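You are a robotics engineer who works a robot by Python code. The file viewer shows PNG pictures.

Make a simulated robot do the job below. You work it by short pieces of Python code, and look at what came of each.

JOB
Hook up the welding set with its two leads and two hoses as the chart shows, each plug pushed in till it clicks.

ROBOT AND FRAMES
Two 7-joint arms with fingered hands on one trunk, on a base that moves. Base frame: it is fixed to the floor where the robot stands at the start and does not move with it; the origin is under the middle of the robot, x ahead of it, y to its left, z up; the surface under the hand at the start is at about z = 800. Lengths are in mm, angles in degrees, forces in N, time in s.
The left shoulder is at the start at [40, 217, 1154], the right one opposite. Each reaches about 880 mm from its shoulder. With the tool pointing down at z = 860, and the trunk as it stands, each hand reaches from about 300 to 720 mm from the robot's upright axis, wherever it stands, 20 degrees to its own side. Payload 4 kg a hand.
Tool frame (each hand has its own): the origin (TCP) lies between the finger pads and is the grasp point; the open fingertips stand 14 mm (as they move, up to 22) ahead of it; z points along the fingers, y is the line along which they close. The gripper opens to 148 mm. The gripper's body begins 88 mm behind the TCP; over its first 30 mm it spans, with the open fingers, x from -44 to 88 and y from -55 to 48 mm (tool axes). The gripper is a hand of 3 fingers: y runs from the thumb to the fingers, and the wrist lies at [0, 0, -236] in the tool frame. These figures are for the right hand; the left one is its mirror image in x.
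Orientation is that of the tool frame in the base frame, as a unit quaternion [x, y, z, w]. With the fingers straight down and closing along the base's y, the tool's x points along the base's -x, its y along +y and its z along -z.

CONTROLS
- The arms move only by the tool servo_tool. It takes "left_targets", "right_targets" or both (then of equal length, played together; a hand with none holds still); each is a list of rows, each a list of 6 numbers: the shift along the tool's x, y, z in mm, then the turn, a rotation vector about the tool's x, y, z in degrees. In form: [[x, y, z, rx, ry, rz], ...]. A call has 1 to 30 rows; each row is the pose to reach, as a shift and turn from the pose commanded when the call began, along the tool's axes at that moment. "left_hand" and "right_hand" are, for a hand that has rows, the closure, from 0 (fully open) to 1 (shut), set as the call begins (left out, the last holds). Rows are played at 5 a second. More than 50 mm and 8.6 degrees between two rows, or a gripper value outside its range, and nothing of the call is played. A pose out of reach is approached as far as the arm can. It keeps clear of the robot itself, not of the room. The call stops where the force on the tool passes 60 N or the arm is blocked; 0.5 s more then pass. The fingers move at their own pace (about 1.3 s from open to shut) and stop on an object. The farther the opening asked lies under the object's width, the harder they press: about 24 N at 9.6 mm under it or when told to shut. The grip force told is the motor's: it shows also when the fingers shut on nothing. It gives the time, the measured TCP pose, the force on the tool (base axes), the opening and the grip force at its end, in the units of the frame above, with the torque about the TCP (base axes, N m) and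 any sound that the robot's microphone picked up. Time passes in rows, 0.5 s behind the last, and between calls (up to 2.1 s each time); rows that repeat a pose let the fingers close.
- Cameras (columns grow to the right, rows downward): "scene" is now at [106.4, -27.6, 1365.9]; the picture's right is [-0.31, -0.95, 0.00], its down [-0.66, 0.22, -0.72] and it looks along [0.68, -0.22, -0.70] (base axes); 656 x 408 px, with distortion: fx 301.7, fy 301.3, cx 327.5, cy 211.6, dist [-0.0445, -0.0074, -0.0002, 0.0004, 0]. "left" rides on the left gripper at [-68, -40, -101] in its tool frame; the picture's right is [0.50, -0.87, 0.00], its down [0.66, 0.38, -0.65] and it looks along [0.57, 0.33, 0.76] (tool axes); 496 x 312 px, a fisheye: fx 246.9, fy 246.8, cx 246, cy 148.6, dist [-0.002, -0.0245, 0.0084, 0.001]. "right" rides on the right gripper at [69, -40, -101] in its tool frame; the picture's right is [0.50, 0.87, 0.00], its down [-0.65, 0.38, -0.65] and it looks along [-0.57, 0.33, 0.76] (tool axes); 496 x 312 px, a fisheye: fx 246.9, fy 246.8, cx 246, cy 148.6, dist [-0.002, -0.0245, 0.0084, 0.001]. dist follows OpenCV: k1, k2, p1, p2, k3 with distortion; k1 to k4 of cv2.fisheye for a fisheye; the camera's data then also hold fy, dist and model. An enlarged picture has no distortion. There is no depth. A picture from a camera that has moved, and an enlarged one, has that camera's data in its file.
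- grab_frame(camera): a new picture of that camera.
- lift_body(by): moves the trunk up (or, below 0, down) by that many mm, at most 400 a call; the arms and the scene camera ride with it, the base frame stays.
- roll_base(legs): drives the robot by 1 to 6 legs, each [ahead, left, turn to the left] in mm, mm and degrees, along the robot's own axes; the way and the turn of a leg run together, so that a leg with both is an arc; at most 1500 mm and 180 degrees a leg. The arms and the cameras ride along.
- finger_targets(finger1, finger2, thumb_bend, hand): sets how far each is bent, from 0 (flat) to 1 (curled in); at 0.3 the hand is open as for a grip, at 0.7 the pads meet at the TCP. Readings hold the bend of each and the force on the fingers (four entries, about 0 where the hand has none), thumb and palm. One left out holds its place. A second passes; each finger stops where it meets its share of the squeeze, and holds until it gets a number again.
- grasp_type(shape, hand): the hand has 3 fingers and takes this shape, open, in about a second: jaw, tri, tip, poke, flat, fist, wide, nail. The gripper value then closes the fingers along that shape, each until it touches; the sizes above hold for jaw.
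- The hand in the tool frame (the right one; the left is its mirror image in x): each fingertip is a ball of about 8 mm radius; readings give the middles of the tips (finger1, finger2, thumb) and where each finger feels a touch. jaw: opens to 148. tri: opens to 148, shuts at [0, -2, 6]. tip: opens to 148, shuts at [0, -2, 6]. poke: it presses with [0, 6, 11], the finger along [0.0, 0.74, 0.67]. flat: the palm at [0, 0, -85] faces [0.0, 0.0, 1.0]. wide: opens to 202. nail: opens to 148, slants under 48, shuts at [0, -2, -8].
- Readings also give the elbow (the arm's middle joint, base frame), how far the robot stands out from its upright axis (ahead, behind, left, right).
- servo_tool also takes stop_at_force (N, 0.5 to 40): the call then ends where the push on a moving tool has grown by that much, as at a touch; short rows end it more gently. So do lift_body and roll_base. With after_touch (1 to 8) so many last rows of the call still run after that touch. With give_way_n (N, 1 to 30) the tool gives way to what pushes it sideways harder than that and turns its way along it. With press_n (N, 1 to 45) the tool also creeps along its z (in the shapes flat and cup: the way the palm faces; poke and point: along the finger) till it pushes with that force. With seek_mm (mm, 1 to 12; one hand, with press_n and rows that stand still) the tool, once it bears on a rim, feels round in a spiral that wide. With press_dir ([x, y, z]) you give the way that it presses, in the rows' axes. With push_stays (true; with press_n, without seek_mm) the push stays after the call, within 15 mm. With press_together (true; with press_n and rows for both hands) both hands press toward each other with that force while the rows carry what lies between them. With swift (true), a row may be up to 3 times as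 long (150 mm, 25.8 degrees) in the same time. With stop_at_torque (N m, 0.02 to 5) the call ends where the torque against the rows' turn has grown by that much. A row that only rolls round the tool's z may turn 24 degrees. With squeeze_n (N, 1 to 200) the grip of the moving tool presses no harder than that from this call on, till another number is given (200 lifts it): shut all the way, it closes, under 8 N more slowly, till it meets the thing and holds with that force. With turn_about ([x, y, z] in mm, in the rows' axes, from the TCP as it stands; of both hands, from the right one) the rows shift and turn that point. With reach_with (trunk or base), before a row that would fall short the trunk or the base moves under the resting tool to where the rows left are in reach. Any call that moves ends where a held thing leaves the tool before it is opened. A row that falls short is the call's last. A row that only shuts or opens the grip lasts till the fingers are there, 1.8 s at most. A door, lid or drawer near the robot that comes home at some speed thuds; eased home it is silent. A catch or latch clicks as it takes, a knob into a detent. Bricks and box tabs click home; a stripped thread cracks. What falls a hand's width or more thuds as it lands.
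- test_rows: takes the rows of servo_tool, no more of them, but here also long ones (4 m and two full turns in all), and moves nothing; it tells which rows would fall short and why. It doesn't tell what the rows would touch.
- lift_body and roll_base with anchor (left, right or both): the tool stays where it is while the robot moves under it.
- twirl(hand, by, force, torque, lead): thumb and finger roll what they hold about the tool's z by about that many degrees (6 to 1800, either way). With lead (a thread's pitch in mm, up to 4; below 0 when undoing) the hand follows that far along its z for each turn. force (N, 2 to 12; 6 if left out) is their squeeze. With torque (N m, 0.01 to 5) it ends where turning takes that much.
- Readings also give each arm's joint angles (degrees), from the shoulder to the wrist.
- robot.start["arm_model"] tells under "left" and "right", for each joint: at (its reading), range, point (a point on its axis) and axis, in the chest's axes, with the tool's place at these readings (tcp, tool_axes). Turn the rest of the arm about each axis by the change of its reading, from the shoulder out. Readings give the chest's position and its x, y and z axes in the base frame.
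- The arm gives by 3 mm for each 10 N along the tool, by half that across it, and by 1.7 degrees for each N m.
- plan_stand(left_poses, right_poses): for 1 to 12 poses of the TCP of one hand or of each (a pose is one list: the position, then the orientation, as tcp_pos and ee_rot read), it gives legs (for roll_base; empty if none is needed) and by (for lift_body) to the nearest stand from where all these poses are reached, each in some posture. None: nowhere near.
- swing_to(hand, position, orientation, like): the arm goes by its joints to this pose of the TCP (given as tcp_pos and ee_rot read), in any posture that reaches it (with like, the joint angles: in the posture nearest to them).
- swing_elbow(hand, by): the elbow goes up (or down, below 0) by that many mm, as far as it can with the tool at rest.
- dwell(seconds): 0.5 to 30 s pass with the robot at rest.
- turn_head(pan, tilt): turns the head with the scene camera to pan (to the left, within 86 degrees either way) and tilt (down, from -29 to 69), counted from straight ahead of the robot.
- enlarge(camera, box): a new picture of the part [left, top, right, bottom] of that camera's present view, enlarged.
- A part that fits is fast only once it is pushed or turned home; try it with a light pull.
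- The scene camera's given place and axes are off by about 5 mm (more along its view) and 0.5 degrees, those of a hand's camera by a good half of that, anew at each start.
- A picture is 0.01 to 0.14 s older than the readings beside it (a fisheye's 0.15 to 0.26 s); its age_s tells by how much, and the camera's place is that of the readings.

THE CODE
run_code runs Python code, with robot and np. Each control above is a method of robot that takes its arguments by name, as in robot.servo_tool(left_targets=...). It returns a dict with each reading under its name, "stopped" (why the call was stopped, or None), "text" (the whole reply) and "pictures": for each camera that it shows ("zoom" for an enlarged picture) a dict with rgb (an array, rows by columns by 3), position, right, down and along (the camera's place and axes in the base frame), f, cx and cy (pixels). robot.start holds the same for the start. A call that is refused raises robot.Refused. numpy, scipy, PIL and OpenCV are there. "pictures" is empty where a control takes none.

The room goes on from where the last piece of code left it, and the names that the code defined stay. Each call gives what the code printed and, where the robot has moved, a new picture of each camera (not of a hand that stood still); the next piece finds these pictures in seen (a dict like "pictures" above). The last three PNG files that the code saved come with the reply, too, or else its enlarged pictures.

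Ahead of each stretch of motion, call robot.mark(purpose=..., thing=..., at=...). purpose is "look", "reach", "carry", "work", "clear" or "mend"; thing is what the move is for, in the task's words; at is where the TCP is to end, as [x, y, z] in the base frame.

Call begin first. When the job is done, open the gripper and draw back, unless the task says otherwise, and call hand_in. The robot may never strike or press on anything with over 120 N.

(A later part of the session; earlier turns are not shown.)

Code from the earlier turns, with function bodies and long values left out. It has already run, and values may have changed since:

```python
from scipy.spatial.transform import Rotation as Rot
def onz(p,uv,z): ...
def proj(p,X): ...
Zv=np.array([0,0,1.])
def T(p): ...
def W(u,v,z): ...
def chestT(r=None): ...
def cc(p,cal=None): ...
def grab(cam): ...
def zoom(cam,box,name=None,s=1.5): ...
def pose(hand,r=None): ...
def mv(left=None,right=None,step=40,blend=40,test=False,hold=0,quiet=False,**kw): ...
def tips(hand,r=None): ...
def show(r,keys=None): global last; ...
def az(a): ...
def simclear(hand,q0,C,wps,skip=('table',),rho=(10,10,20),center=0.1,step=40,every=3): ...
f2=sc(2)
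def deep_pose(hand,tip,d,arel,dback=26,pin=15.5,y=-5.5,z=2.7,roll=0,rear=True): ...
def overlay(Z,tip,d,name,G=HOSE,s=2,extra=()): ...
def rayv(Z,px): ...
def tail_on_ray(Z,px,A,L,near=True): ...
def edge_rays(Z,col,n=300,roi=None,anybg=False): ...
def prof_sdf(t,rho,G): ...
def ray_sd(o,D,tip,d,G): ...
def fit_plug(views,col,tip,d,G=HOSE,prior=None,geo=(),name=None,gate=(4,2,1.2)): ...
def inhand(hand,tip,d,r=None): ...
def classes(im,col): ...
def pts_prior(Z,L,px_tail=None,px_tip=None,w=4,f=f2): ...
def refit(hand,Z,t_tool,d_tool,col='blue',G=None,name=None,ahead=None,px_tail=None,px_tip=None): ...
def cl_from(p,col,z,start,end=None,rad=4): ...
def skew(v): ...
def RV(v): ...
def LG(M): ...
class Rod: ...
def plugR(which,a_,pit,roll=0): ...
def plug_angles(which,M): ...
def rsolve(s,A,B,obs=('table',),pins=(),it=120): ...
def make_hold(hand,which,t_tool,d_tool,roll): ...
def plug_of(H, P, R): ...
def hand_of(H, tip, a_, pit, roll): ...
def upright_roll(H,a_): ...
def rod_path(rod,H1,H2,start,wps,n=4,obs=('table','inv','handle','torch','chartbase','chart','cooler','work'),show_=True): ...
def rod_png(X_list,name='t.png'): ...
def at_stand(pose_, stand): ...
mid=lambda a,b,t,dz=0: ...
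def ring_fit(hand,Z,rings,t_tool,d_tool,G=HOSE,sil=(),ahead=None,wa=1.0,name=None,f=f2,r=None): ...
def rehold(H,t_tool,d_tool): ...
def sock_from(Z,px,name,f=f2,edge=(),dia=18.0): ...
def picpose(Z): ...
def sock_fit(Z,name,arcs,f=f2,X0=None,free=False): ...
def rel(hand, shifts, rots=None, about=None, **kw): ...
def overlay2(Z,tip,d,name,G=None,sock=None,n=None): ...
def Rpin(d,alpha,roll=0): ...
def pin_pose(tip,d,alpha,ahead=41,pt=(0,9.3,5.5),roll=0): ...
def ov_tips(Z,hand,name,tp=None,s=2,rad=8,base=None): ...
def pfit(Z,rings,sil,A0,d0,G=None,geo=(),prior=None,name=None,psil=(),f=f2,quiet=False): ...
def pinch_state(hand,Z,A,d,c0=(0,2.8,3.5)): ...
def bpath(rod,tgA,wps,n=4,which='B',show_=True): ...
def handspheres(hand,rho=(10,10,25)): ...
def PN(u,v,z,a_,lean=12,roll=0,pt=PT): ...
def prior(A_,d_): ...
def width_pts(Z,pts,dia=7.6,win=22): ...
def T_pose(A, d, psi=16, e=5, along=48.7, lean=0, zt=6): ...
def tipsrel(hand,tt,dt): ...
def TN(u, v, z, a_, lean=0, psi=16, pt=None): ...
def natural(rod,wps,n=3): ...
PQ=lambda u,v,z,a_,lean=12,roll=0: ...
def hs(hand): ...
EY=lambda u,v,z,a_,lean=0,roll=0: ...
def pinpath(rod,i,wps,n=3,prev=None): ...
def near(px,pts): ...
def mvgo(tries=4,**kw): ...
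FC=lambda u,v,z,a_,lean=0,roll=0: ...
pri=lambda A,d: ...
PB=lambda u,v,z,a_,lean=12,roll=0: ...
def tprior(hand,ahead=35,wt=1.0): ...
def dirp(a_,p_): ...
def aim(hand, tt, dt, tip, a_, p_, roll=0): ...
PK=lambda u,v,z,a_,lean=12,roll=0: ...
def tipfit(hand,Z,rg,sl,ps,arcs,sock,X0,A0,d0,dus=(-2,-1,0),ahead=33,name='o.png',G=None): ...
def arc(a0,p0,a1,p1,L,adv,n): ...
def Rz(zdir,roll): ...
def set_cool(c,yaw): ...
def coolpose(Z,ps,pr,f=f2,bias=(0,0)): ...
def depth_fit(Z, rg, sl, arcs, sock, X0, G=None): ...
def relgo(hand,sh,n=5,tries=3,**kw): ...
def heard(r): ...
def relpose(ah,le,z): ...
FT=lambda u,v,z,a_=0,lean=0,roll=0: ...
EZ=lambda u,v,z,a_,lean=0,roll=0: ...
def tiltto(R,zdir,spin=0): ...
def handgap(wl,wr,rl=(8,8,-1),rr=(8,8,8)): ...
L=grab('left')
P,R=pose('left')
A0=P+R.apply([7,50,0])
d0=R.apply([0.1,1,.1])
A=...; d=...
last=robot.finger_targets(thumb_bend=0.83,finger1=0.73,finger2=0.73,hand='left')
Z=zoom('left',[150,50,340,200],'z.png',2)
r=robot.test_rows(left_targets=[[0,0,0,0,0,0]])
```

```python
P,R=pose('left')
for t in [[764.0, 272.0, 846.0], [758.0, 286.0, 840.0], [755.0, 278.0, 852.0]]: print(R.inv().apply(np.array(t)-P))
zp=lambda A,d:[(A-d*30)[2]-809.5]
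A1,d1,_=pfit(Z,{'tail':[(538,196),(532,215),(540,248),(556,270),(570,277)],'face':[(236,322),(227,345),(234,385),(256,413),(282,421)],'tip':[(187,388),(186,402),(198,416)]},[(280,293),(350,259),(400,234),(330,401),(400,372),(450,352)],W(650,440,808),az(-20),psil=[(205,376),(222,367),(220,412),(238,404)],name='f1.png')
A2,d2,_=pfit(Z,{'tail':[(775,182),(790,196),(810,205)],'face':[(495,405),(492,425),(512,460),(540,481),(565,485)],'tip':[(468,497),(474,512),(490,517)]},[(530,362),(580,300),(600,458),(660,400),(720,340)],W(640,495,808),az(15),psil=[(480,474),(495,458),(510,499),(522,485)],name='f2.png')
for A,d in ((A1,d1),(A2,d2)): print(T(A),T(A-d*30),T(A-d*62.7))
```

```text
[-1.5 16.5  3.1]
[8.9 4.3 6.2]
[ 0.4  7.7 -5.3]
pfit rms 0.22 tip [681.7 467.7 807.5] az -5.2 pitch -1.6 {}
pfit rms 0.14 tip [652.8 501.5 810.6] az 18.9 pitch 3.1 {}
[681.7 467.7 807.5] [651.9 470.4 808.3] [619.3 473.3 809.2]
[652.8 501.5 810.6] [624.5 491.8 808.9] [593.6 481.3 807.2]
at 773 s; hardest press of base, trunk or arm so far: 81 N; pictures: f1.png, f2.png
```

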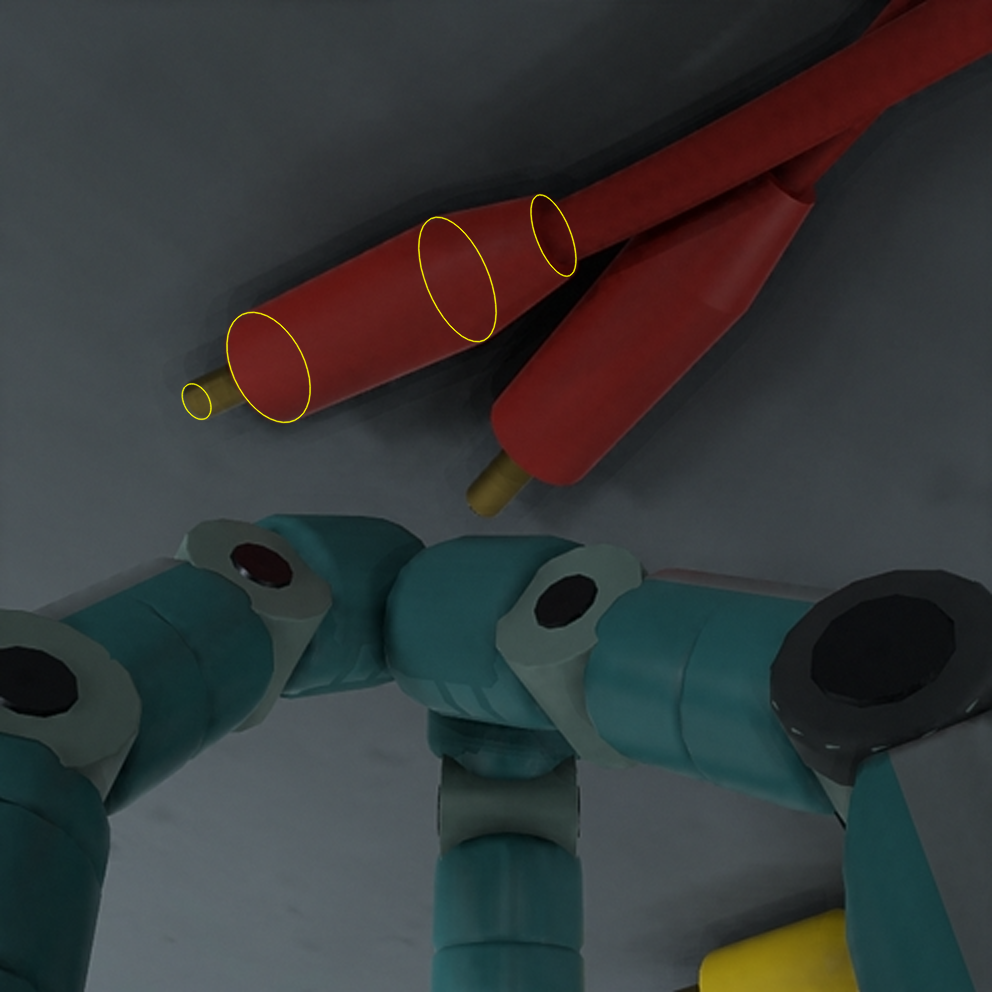

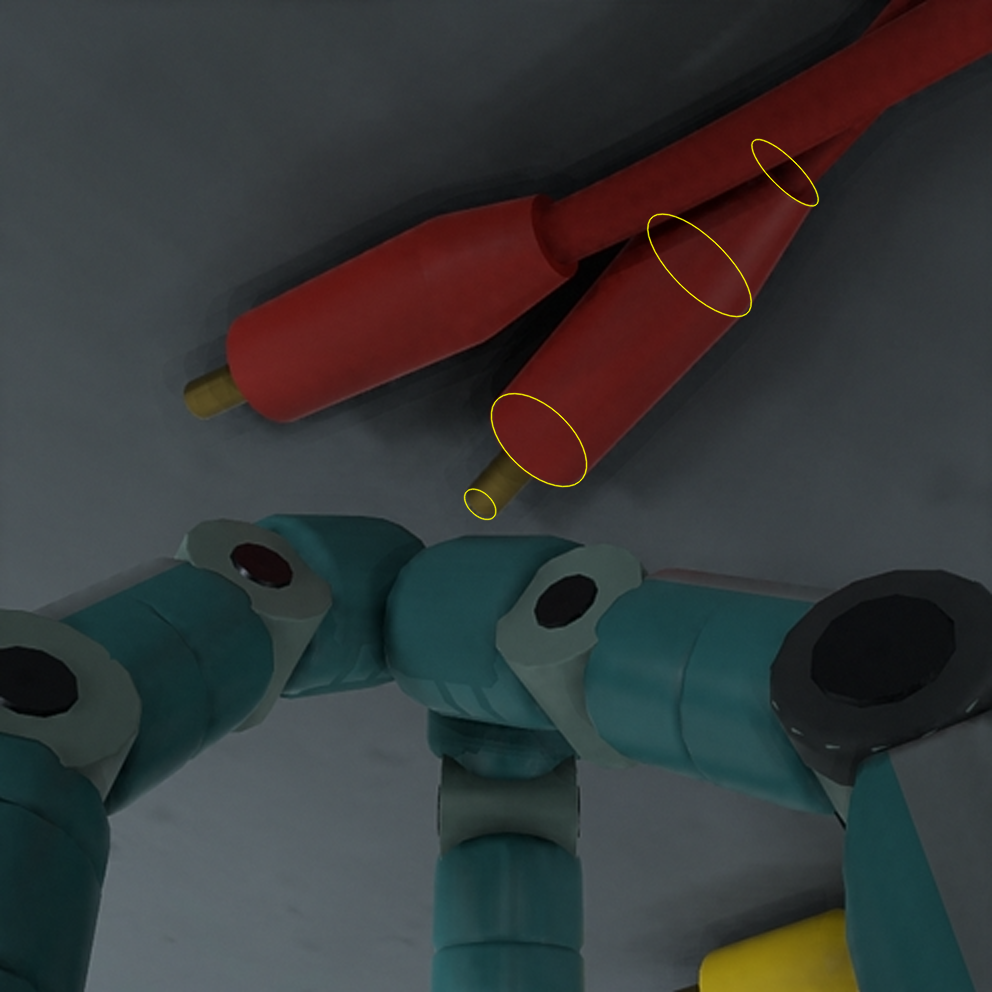

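```python
import linecache
fn=mv.__code__.co_filename; print(fn, EZ.__code__.co_filename, handgap.__code__.co_filename)
import re
pat=re.sub(r'\d+',r'\\d+',re.escape(fn))
mine=[k for k in linecache.cache if re.fullmatch(pat,k)]
print(len(mine),mine[:3],mine[-3:])
src={k:''.join(linecache.getlines(k)) for k in mine}
for k,s_ in src.items():
    for l in s_.split('\n'):
        if 'grasp_type' in l: print(k,l[:200])
```

```text
code16 code417 code421
437 ['code0', 'code1', 'code2'] ['code434', 'code435', 'code436']
code173 r=robot.grasp_type(shape='nail',hand='left'); show(r); hs('left')
code436         if 'grasp_type' in l: print(k,l[:200])
at 773 s; hardest press of base, trunk or arm so far: 81 N; pictures: none, as the robot has not moved
```

```python
from PIL import Image, ImageDraw
P0,R0=pose('left',picpose(L)); q=cc(L)
im=Image.fromarray(L['rgb']).crop((110,90,310,240)).resize((1200,900),Image.LANCZOS); dr=ImageDraw.Draw(im)
for ah,col in ((45,'cyan'),(56,'yellow'),(66,'lime')):
  for pt_ in (0,10,20,30):
    for yw in (-10,0,10,20):
        dt=np.array([np.sin(np.radians(yw)),np.cos(np.radians(yw))*np.cos(np.radians(pt_)),np.cos(np.radians(yw))*np.sin(np.radians(pt_))])
        x,y=np.array(proj(q,P0+R0.apply(np.array([0,4,-5])+dt*ah))).ravel()[:2]; x=(x-110+.5)*6; y=(y-90+.5)*6
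        dr.ellipse([x-3,y-3,x+3,y+3],fill=col)
        if ah==56: dr.text((x+4,y),'%d/%d'%(pt_,yw),fill=col)
im.save('vis.png')
```

```text
at 773 s; hardest press of base, trunk or arm so far: 81 N; pictures: vis.png
```

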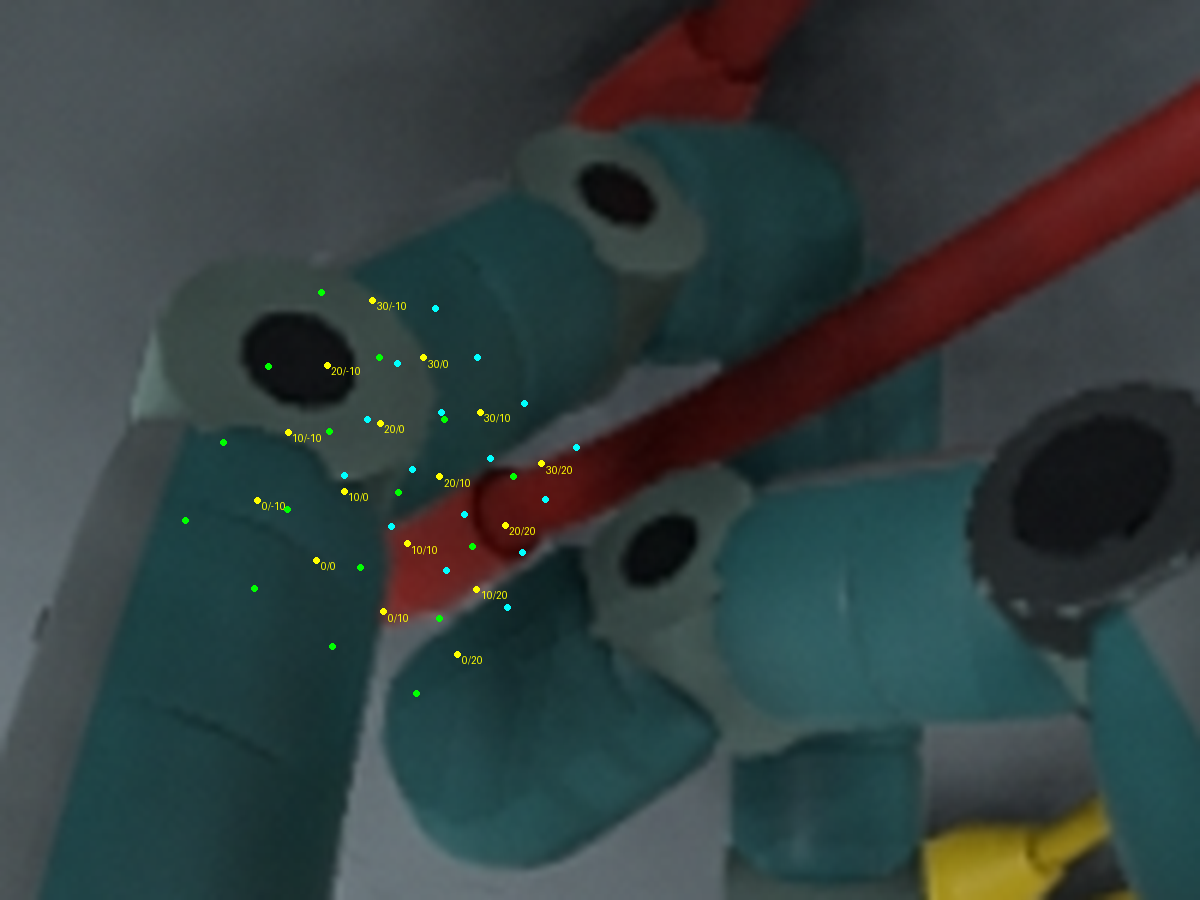

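```python
g1=PB(656.5,468.5,811,-8,14); pre=PB(656.5,468.5,826,-8,14)
q_=simclear('left',np.array(last['left_joint angles'],float),chestT(last),[pre,g1],rho=(20,20,-1),every=2)
robot.mark(purpose='mend',thing='red hose plug',at=[float(x) for x in g1[0]])
last=robot.finger_targets(thumb_bend=0.9,finger1=0.635,finger2=0.635,hand='left'); hs('left')
r=mvgo(left=[pre],step=15,hold=1); hs('left')
Z=zoom('left',[160,70,320,200],'z.png',2)
print([T(t) for t in tips('left')])
```

```text
0 tcp [642. 477. 833.] err 0 q [ 73.   8. -86.  35.  93. -77.  55.] mg 31 elb [ 355.  628. 1128.] [(146, 'chartbase', 'cam'), (227, 'torch', 'cam')]
1 tcp [648. 470. 815.] err 0 q [ 72.   0. -84.  19.  93. -73.  44.] mg 17 elb [ 344.  583. 1122.] [(141, 'chartbase', 'cam'), (220, 'torch', 'cam')]
worst (141, 'chartbase', 'cam', 1)
   left bend [0.63, 0.63, 0.91] ff [0.0, 0.0, 0.0, 0.0, 0.1] tips [[-17.4, 10.0, 5.6], [18.2, 10.4, 6.0], [0.1, 23.0, -21.8]] touch None force [-0.8 -0.1  0. ] tq [-38.1 -12.  -10. ]
left at [647.6 470.6 829.9] err [-0.3  0.9 -0.1] deg 0.5 elbow [ 352.1  615.7 1128.3] q [73.3, 5.5, -85.5, 31.3, 92.7, -76.7, 53.2]
t 775.8 stopped: None | base [-72. 467.] -10.5 | L [647.6 470.6 829.9] F [-0.5 -0.5  0.1] | R [210.9 485.  809.7] F [-0.1 -0.1 -0.5]
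   left bend [0.63, 0.63, 0.92] ff [0.1, 0.0, 0.1, 0.0, 0.0] tips [[-17.4, 10.0, 5.6], [18.2, 10.4, 6.0], [0.8, 22.2, -20.8]] touch None force [-0.5 -0.5  0.1] tq [ -3.5 -22.1  30. ]
[array([656.2, 451.9, 826.8]), array([661.4, 487.1, 826.6]), array([664. , 469.2, 855.4])]
at 776 s; hardest press of base, trunk or arm so far: 81 N; pictures: scene, left, z.png
```

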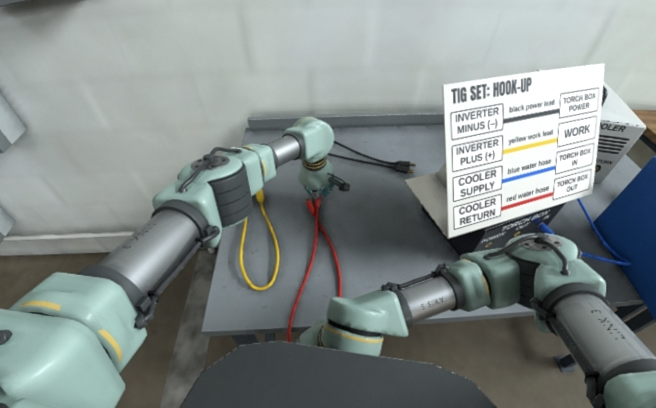

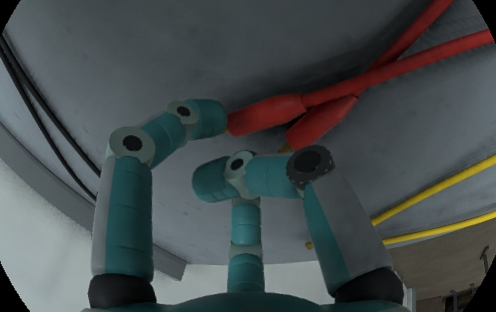

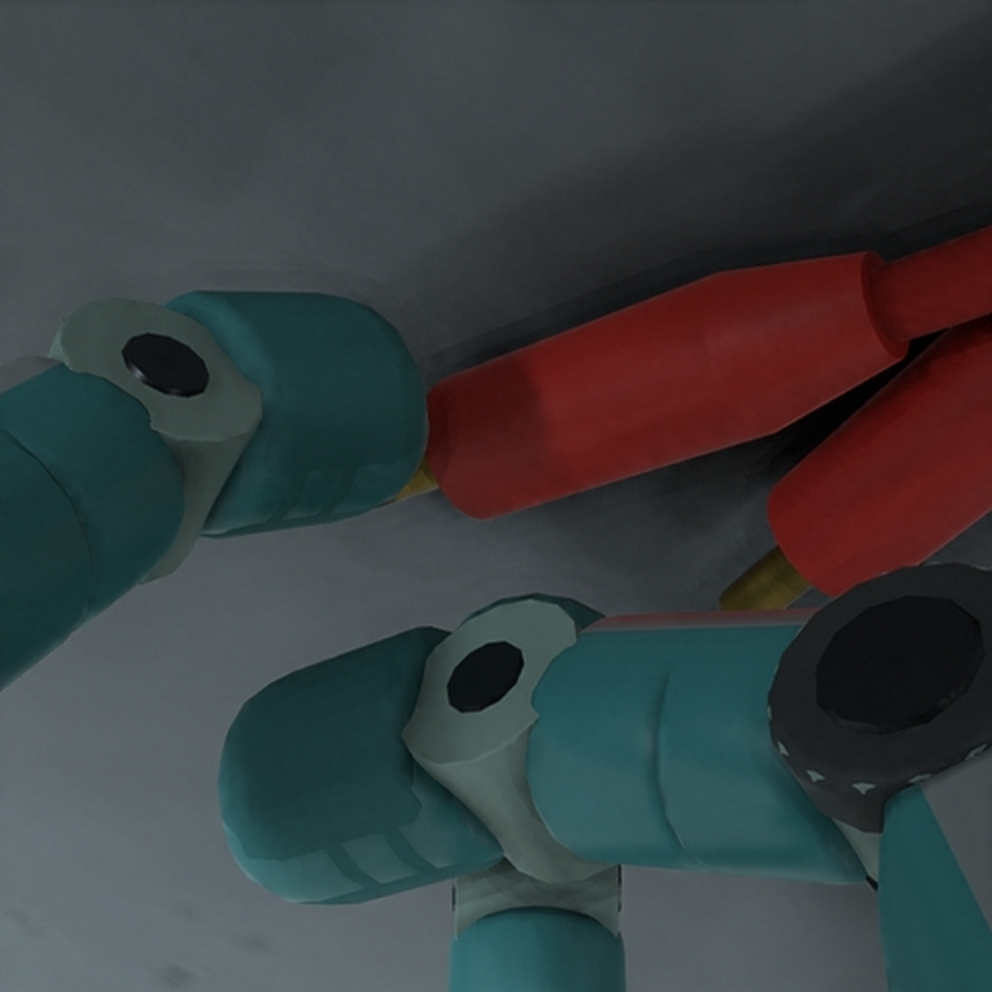

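```python
A1,d1,_=pfit(Z,{'tail':[(866,253),(862,280),(872,322),(890,350),(900,358)],'face':[(434,388),(427,420),(436,470),(458,505),(485,518)]},[(500,358),(600,318),(690,282),(560,496),(660,467),(750,440)],A1,d1,prior=lambda A,d:[((A-d*16)[2]-809.5)*1.0],name='f1.png')
for s_ in (0,22,43,62.7): print(s_,T(A1-d1*s_))
ql=cc(grab('left'))
print('R2 hose',[T(onz(ql,np.array(p,float),805.8)).round(1)[:2].tolist() for p in [(392,55),(410,37),(430,16),(442,3)]])
print('R1 hose',[T(onz(ql,np.array(p,float),814)).round(1)[:2].tolist() for p in [(340,90),(380,74),(420,60),(460,47),(490,38)]])
```

```text
pfit rms 0.08 tip [680.2 469.4 808.9] az -4.9 pitch -2.3 {}
0 [680.2 469.4 808.9]
22 [658.3 471.3 809.7]
43 [637.4 473.1 810.6]
62.7 [617.8 474.8 811.4]
R2 hose [[565.3, 473.2], [552.6, 467.9], [538.0, 461.6], [528.9, 457.6]]
R1 hose [[597.3, 475.3], [575.3, 475.6], [553.2, 476.8], [529.1, 478.1], [508.5, 479.5]]
at 776 s; hardest press of base, trunk or arm so far: 81 N; pictures: f1.png
```

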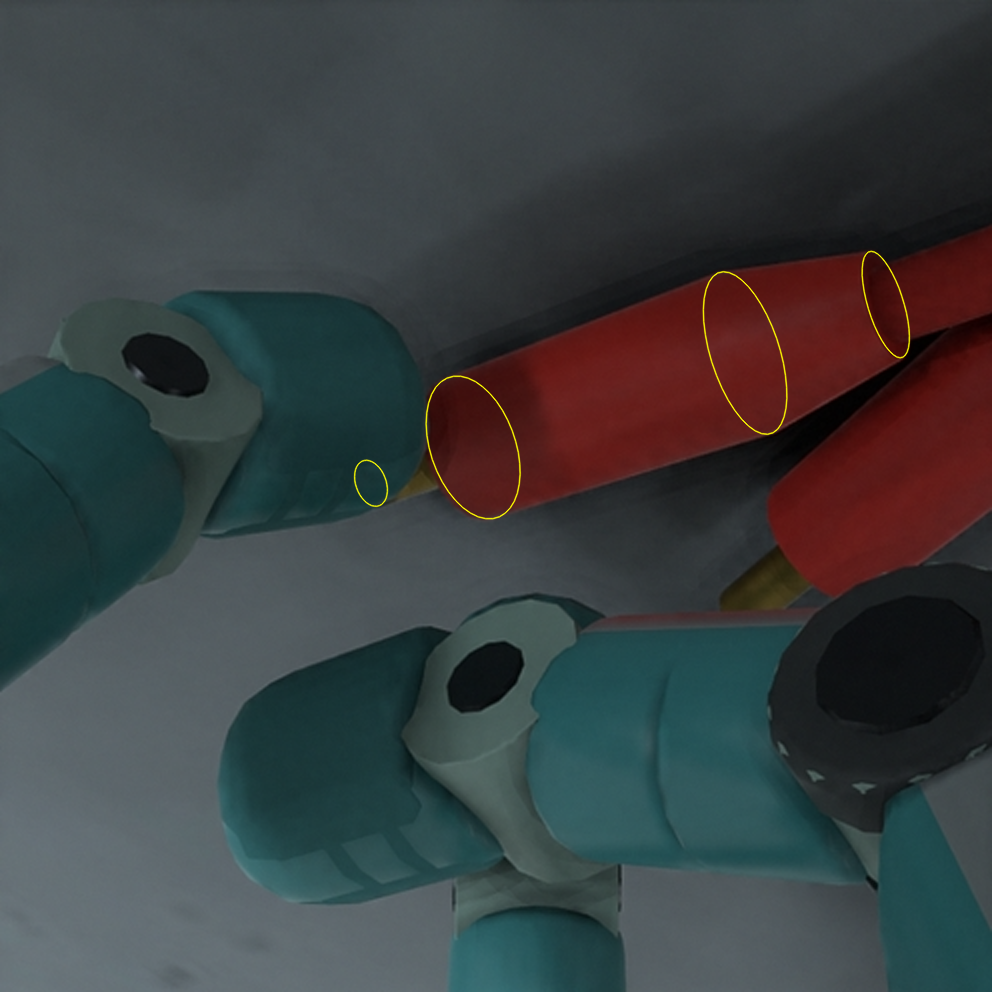

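```python
r=rel('left',[W(-1.5,1.8,-4),W(-2,1.8,-10),W(-2,1.8,-14),W(-2,1.8,-16),W(-2,1.8,-16)],stop_at_force=4)
print([T(t) for t in tips('left')])
last=robot.finger_targets(finger1=0.75,finger2=0.75,hand='left'); hs('left'); print([T(t) for t in tips('left')])
Z=zoom('left',[160,70,320,200],'z.png',2)
```

```text
moved [ -1.2   0.5 -16.8] | None | heard None | F [ 0.1 -1.   0.4]
   left bend [0.63, 0.63, 0.92] ff [0.0, 0.0, 0.1, 0.0, 0.0] tips [[-17.4, 10.0, 5.6], [18.2, 10.4, 6.0], [0.8, 22.2, -20.8]] touch None force [ 0.1 -1.   0.4] tq [ -0.5 -31.6   0. ]
[array([655. , 452.4, 810. ]), array([660.2, 487.6, 809.8]), array([662.8, 469.6, 838.6])]
   left bend [0.68, 0.68, 0.92] ff [9.2, 9.3, 0.1, 0.0, 0.1] tips [[-14.1, 1.0, 5.4], [11.6, 2.5, 4.4], [0.8, 22.2, -20.8]] touch [[-8.3, 1.9, 5.2], [7.2, 3.0, 4.3], None] force [0.6 0.2 0.3] tq [-19.1  -6.   20. ]
[array([646.9, 457. , 808. ]), array([651.5, 482.3, 809.4]), array([663. , 469.8, 838.5])]
at 778 s; hardest press of base, trunk or arm so far: 81 N; pictures: scene, left, z.png
```

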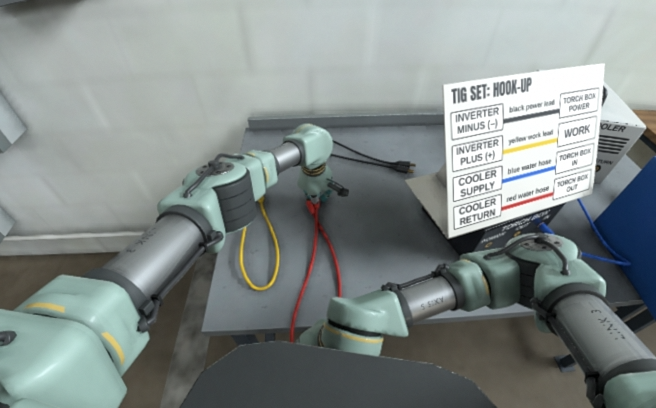

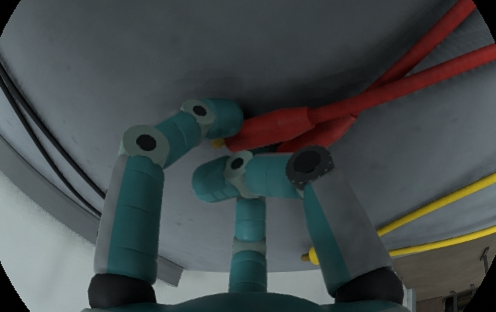

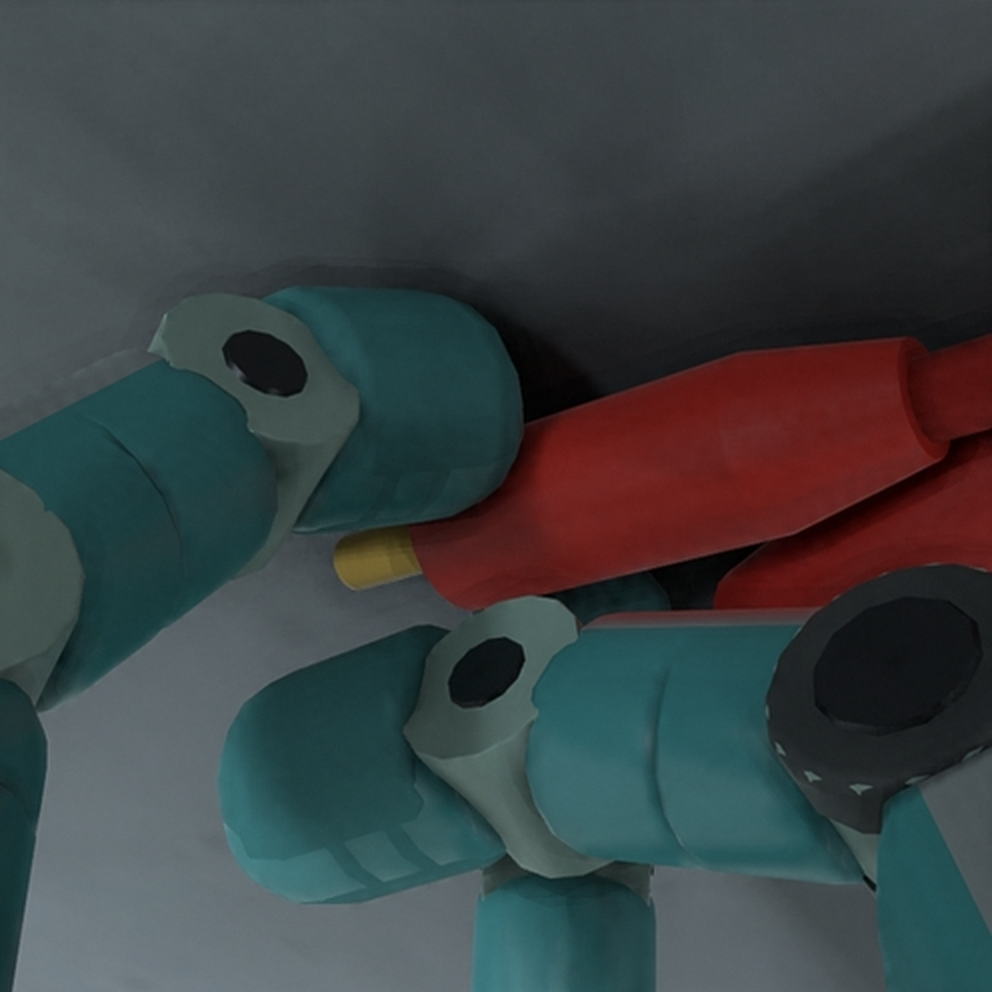

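```python
A1,d1,_=pfit(Z,{'tail':[(905,339),(899,365),(908,410),(925,445),(938,458)],'face':[(411,530),(416,556),(440,592),(470,609)],'tip':[(338,545),(333,562),(348,586)]},[(540,420),(620,392),(720,359),(620,575),(700,555),(780,537)],A1,d1,psil=[(370,532),(395,527),(380,586),(405,578)],prior=tprior('left',28),name='f1.png')
st=pinch_state('left',Z,A1,d1,c0=(-0.5,2.5,4.7))
P,R=pose('left'); c=P+R.apply([-0.5,2.5,4.7]); print(T(c))
sh=W(579,472.5,T(c)[2]+9)-c
robot.mark(purpose='mend',thing='red hose plug',at=[float(x) for x in P+sh])
Rn=Rot.from_rotvec(Zv*np.radians(3))*R
w=[(P+W(-3,0,20),R),(P+sh+W(3,0,12),Rn),(P+sh+Zv*3,Rn)]
r=mvgo(left=w,step=12,blend=8,hold=1); hs('left')
Z=zoom('left',[160,70,320,200],'z.png',2)
```

```text
pfit rms 0.12 tip [672.7 468.5 807.3] az -5.2 pitch -2.9 {}
  in hand: tip [ 1.7 23.2 11.2] a_rel 16.7 yaw 2.4 ahead 21.8 pivot [0.8 2.4 4.9]
[650.  470.3 809. ]
left at [574.5 477.4 827.6] err [-1.   3.9  2.6] deg 0.5 elbow [ 356.   699.9 1127.1] q [72.8, 19.1, -91.7, 67.7, 88.3, -82.4, 82.9]
t 780.1 stopped: None | base [-72. 467.] -10.5 | L [574.5 477.4 827.6] F [-0.3  0.1  3.1] | R [211.  485.2 809.7] F [ 0.1 -0.6  0.7]
   left bend [0.68, 0.69, 0.92] ff [9.6, 12.2, 0.1, 0.0, 0.0] tips [[-14.1, 1.0, 5.4], [11.9, 3.6, 3.1], [0.8, 22.2, -20.8]] touch [[-9.0, 1.6, 6.0], [7.4, 3.9, 5.9], None] force [-0.3  0.1  3.1] tq [ 37.6 -19.6  40. ]
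at 780 s; hardest press of base, trunk or arm so far: 81 N; pictures: scene, left, f1.png, z.png
```

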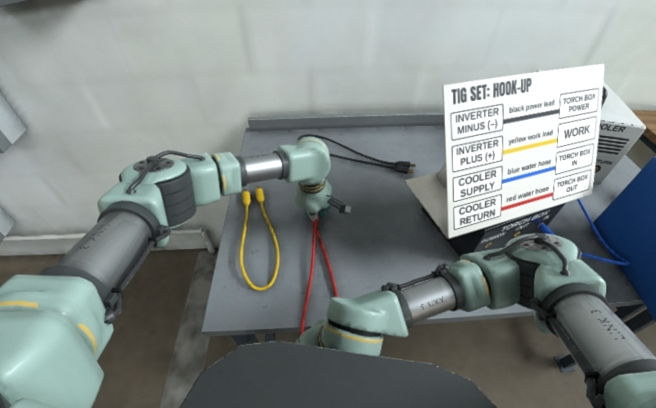

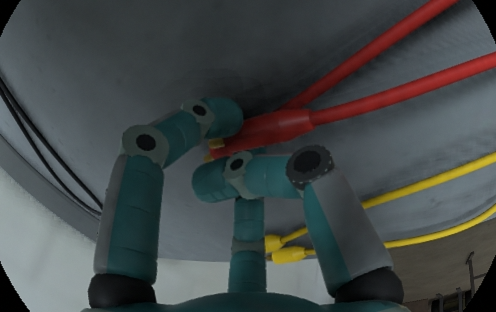

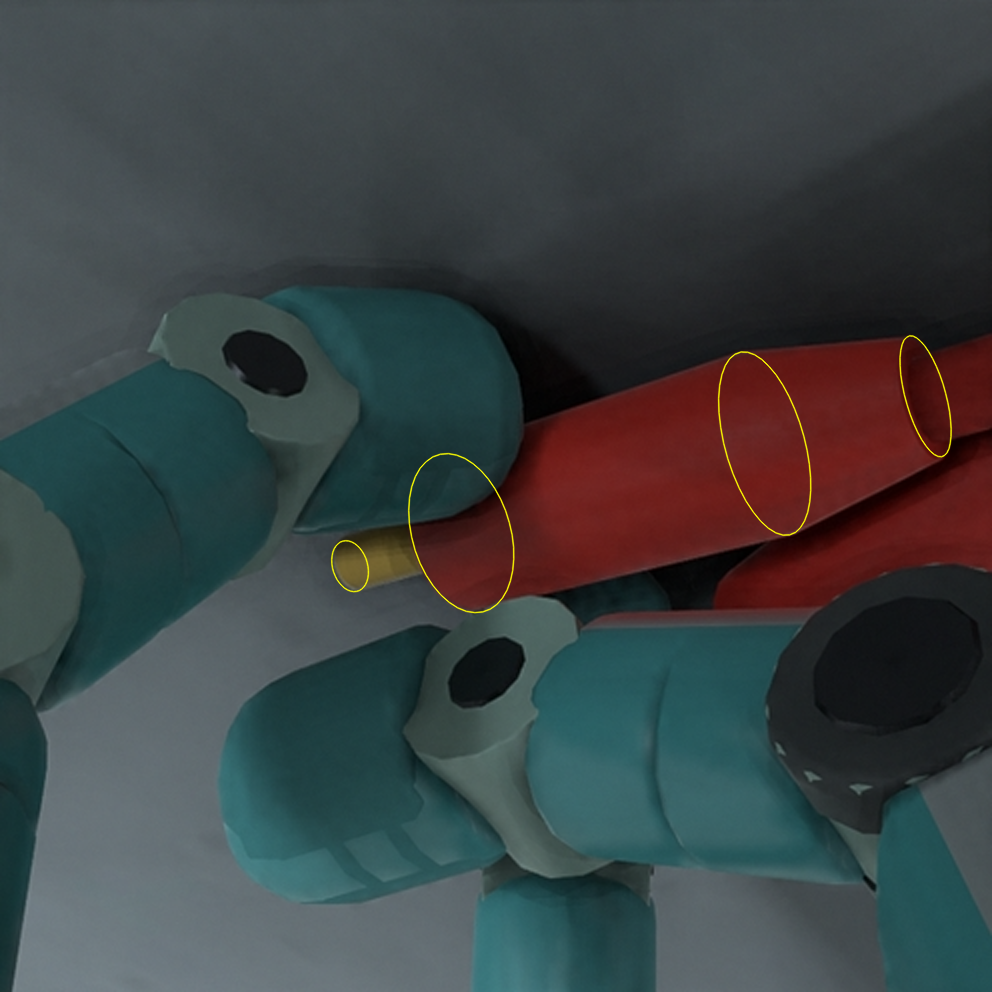

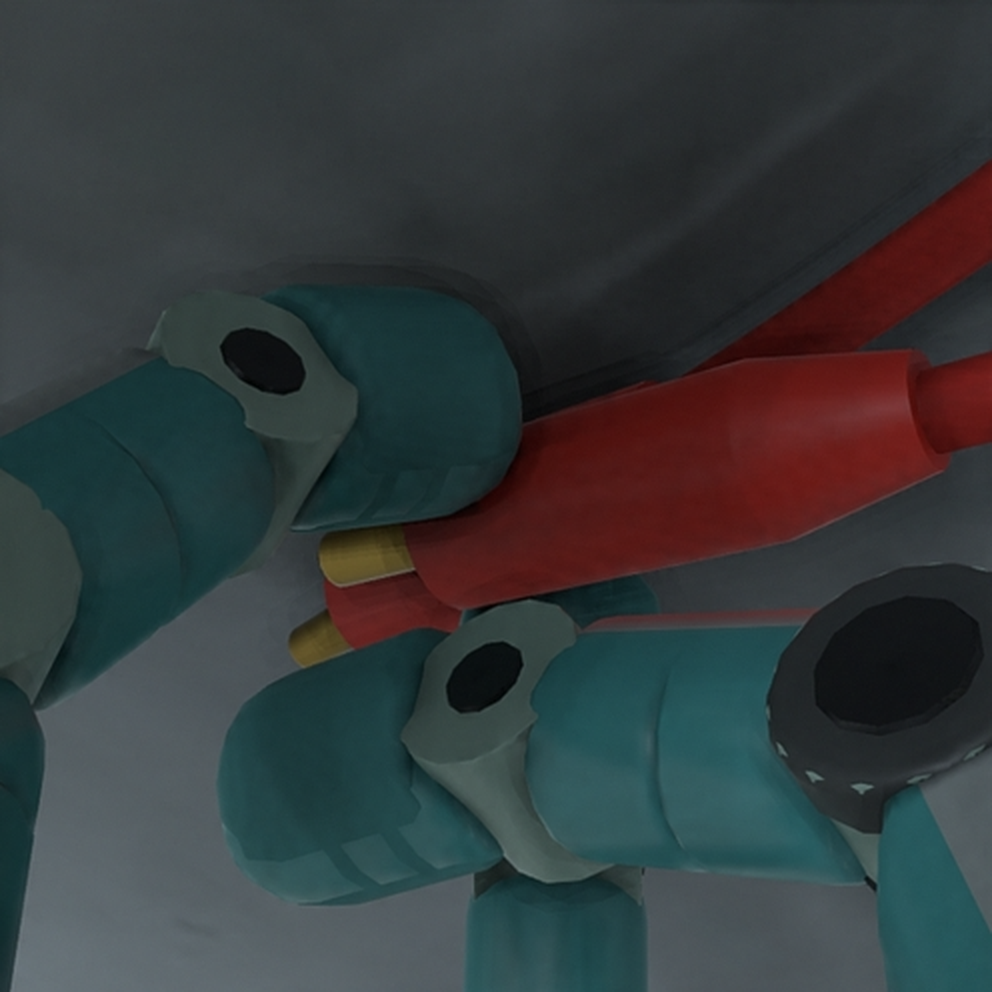

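```python
qz=cc(Z)
print('R2 tip',T(onz(qz,f2(305,645),810)),'face',T(onz(qz,f2(350,610),810)),'hose',[T(onz(qz,f2(*p),806)).round(1) for p in [(790,345),(900,280),(985,215)]],'tail top?',T(onz(qz,f2(650,382),808)))
ql=cc(grab('left'))
print('R2 hose',[T(onz(ql,np.array(p,float),805.8)).round(1)[:2].tolist() for p in [(296,103),(330,82),(380,47),(430,13)]])
print([T(t) for t in tips('left')])
A1,d1,_=pfit(Z,{'tail':[(912,350),(908,385),(917,425),(932,460),(944,469)],'face':[(403,530),(408,556),(430,590),(460,608)],'tip':[(324,540),(319,558),(332,582)]},[(540,420),(600,399),(720,364),(620,577),(700,559),(780,542)],A1+W(-70,5,13),d1,psil=[(360,530),(390,527),(370,583),(400,576)],prior=tprior('left',22),name='f1.png')
for s_ in (0,22,43,62.7): print(s_,T(A1-d1*s_))
Zs=zoom('scene',[280,170,350,260],'s.png',1.5)
```

```text
R2 tip [631.1 492.6 810. ] face [620.5 489.8 810. ] hose [array([555.5, 481.1, 806. ]), array([543.3, 479.2, 806. ]), array([534.3, 476.5, 806. ])] tail top? [568.9 477.7 808. ]
R2 hose [[550.5, 480.0], [528.0, 475.7], [497.1, 467.7], [466.4, 459.9]]
[array([575.6, 463.1, 822.5]), array([579.8, 488.9, 825.5]), array([590.9, 476.6, 853.2])]
pfit rms 0.19 tip [602.5 474.  823.4] az -5.4 pitch -1.1 {}
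0 [602.5 474.  823.4]
22 [580.6 476.  823.8]
43 [559.7 478.  824.2]
62.7 [540.1 479.9 824.5]
at 780 s; hardest press of base, trunk or arm so far: 81 N; pictures: f1.png, s.png
```

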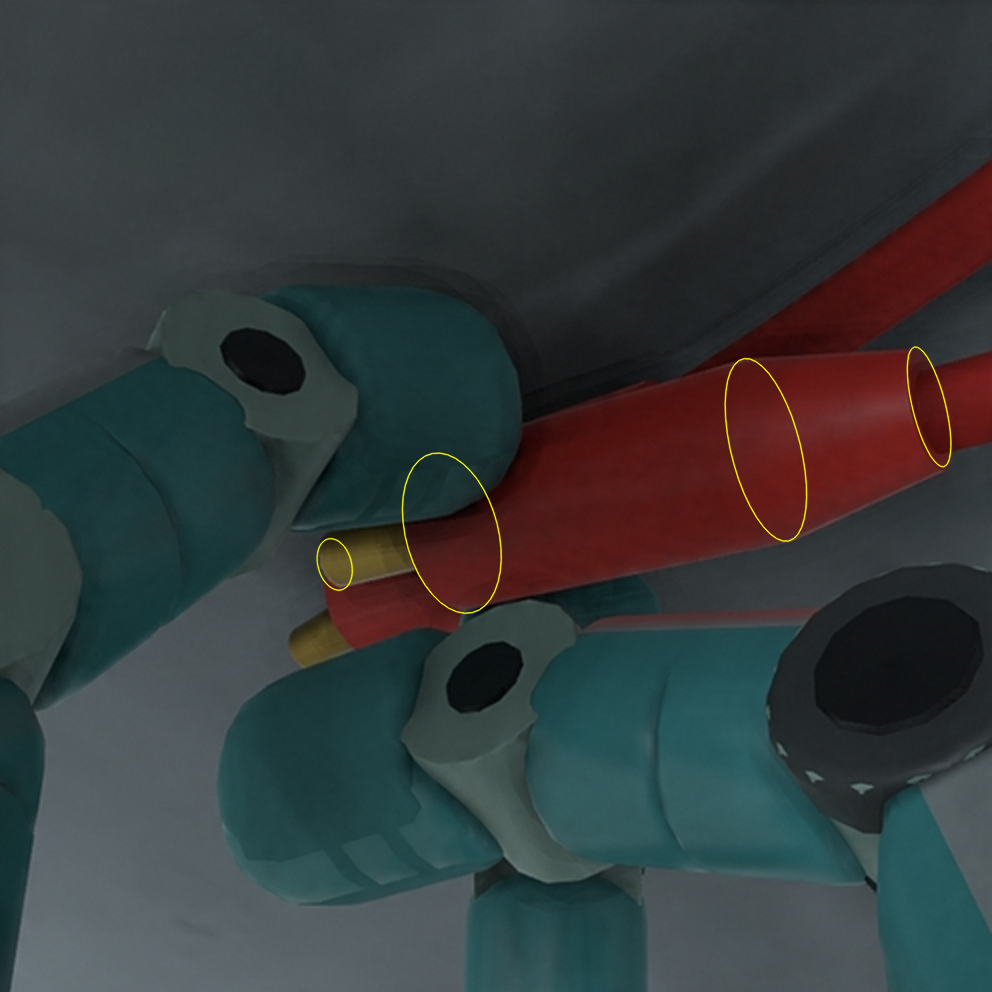

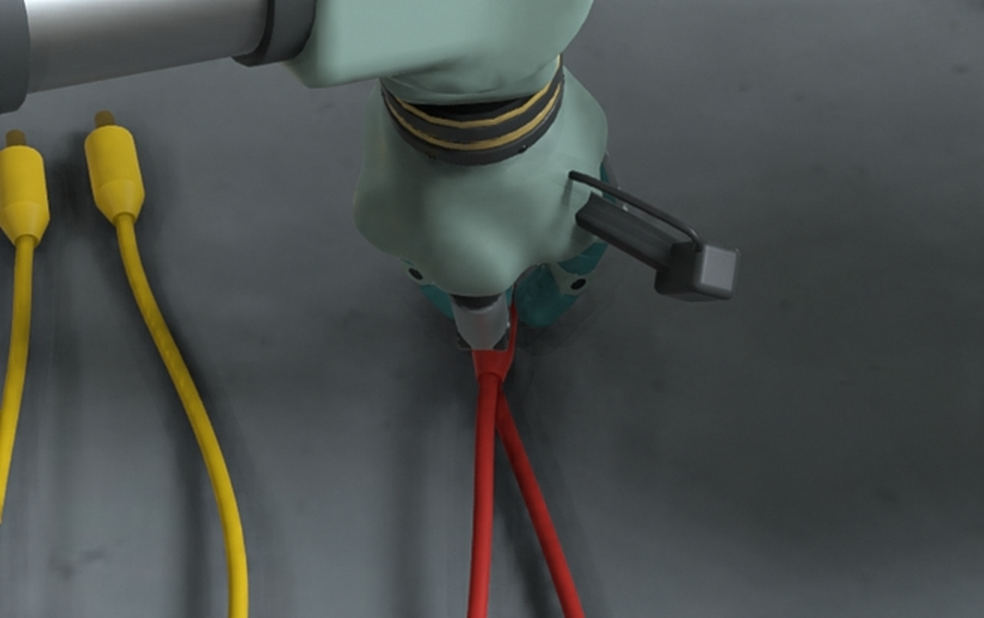

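```python
r=rel('left',[W(-6,0,3),W(-20,-1.5,3),W(-33,-2.5,0),W(-35.5,-2.7,-3),W(-35.5,-2.7,-5.5),W(-35.5,-2.7,-5.5)])
print([T(t) for t in tips('left')])
Z=zoom('left',[160,70,320,200],'z.png',2)
ql=cc(grab('left'))
```

```text
moved [-35.4  -4.9  -4.1] | None | heard None | F [-0.8  0.1  6.1]
   left bend [0.67, 0.7, 0.93] ff [10.7, 16.4, 0.0, 0.0, 0.0] tips [[-14.4, 2.3, 5.3], [10.8, 4.4, 2.9], [0.8, 22.2, -20.8]] touch [[-9.8, 1.9, 5.3], [7.3, 3.1, 6.7], None] force [-0.8  0.1  6.1] tq [  6.  -19.1   0. ]
[array([541.5, 457.9, 818.9]), array([545.1, 482.8, 821.8]), array([555.6, 471.8, 849.1])]
at 782 s; hardest press of base, trunk or arm so far: 81 N; pictures: scene, left, z.png
```

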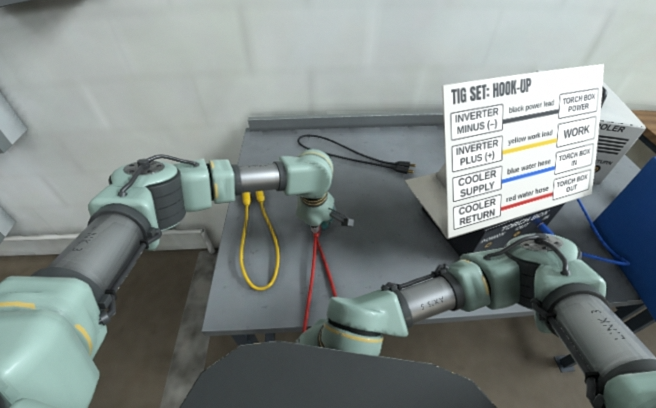

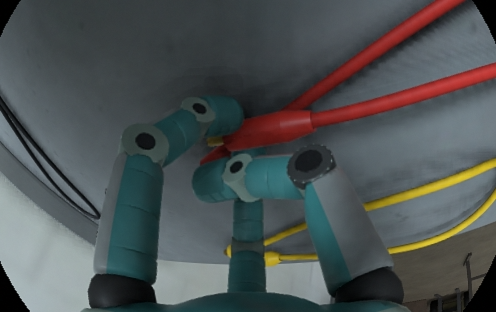

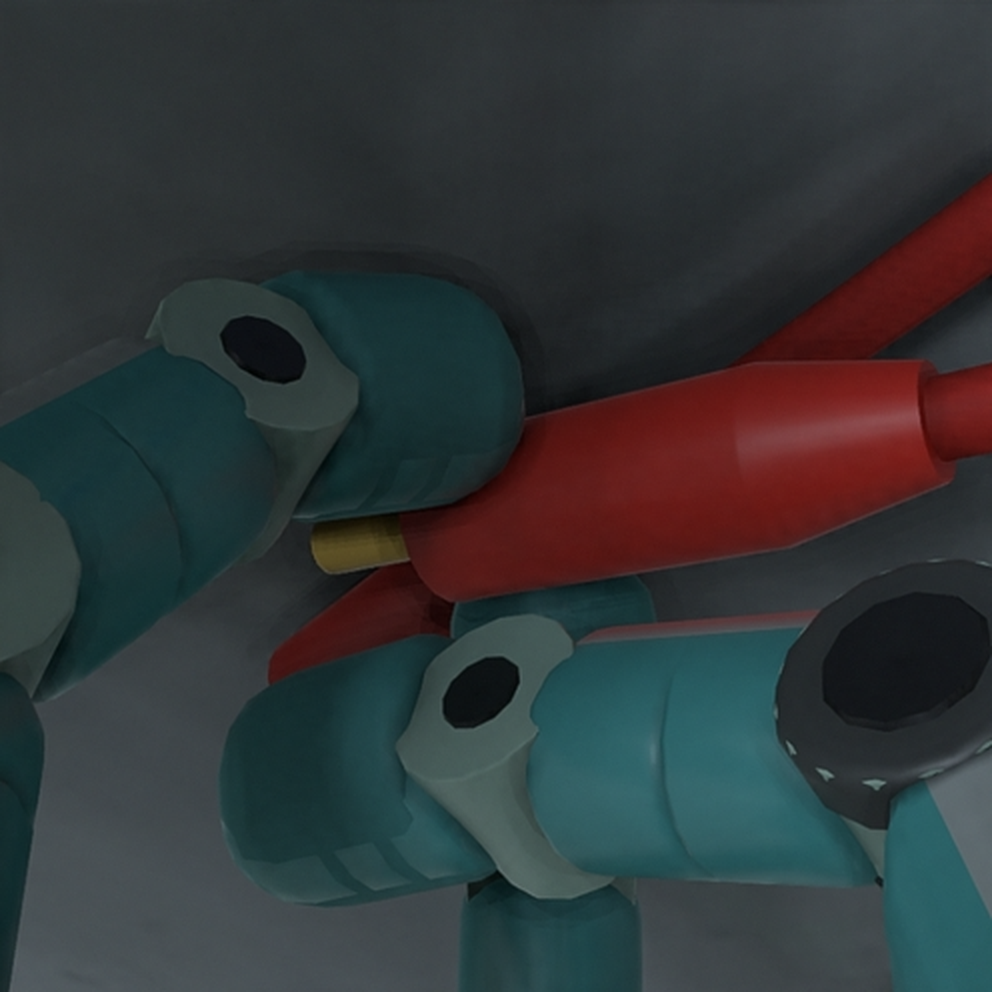

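```python
qz=cc(Z)
print('R2 face-left',T(onz(qz,f2(272,665),812)),'sil',T(onz(qz,f2(330,612),812)),T(onz(qz,f2(380,570),812)),'hose',[T(onz(qz,f2(*p),806)).round(1) for p in [(820,345),(900,290),(985,228)]])
print('R2 hose',[T(onz(ql,np.array(p,float),805.8)).round(1)[:2].tolist() for p in [(296,105),(330,82),(380,47),(430,15)]])
A1,d1,_=pfit(Z,{'tail':[(922,361),(918,395),(926,435),(940,468),(950,480)],'face':[(400,516),(405,545),(425,582),(452,600)],'tip':[(315,530),(311,548),(322,570)]},[(540,416),(620,393),(720,370),(620,576),(700,561),(780,549)],A1+W(-35,-5,-4),d1,psil=[(350,520),(380,516),(360,569),(395,564)],prior=tprior('left',22),name='f1.png')
for s_ in (0,22,43,62.7): print(s_,T(A1-d1*s_))
Zs=zoom('scene',[280,190,350,280],'s.png',1.5)
```

```text
R2 face-left [593.5 485.5 812. ] sil [579.2 481.  812. ] [568.6 477.9 812. ] hose [array([514.4, 476. , 806. ]), array([505.6, 473.8, 806. ]), array([497. , 471.5, 806. ])]
R2 hose [[512.7, 474.8], [490.5, 469.5], [461.0, 461.8], [432.0, 455.3]]
pfit rms 0.19 tip [564.7 468.4 819.3] az -7.4 pitch -2.1 {}
0 [564.7 468.4 819.3]
22 [542.9 471.2 820.1]
43 [522.1 473.9 820.8]
62.7 [502.6 476.4 821.6]
at 782 s; hardest press of base, trunk or arm so far: 81 N; pictures: f1.png, s.png
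```

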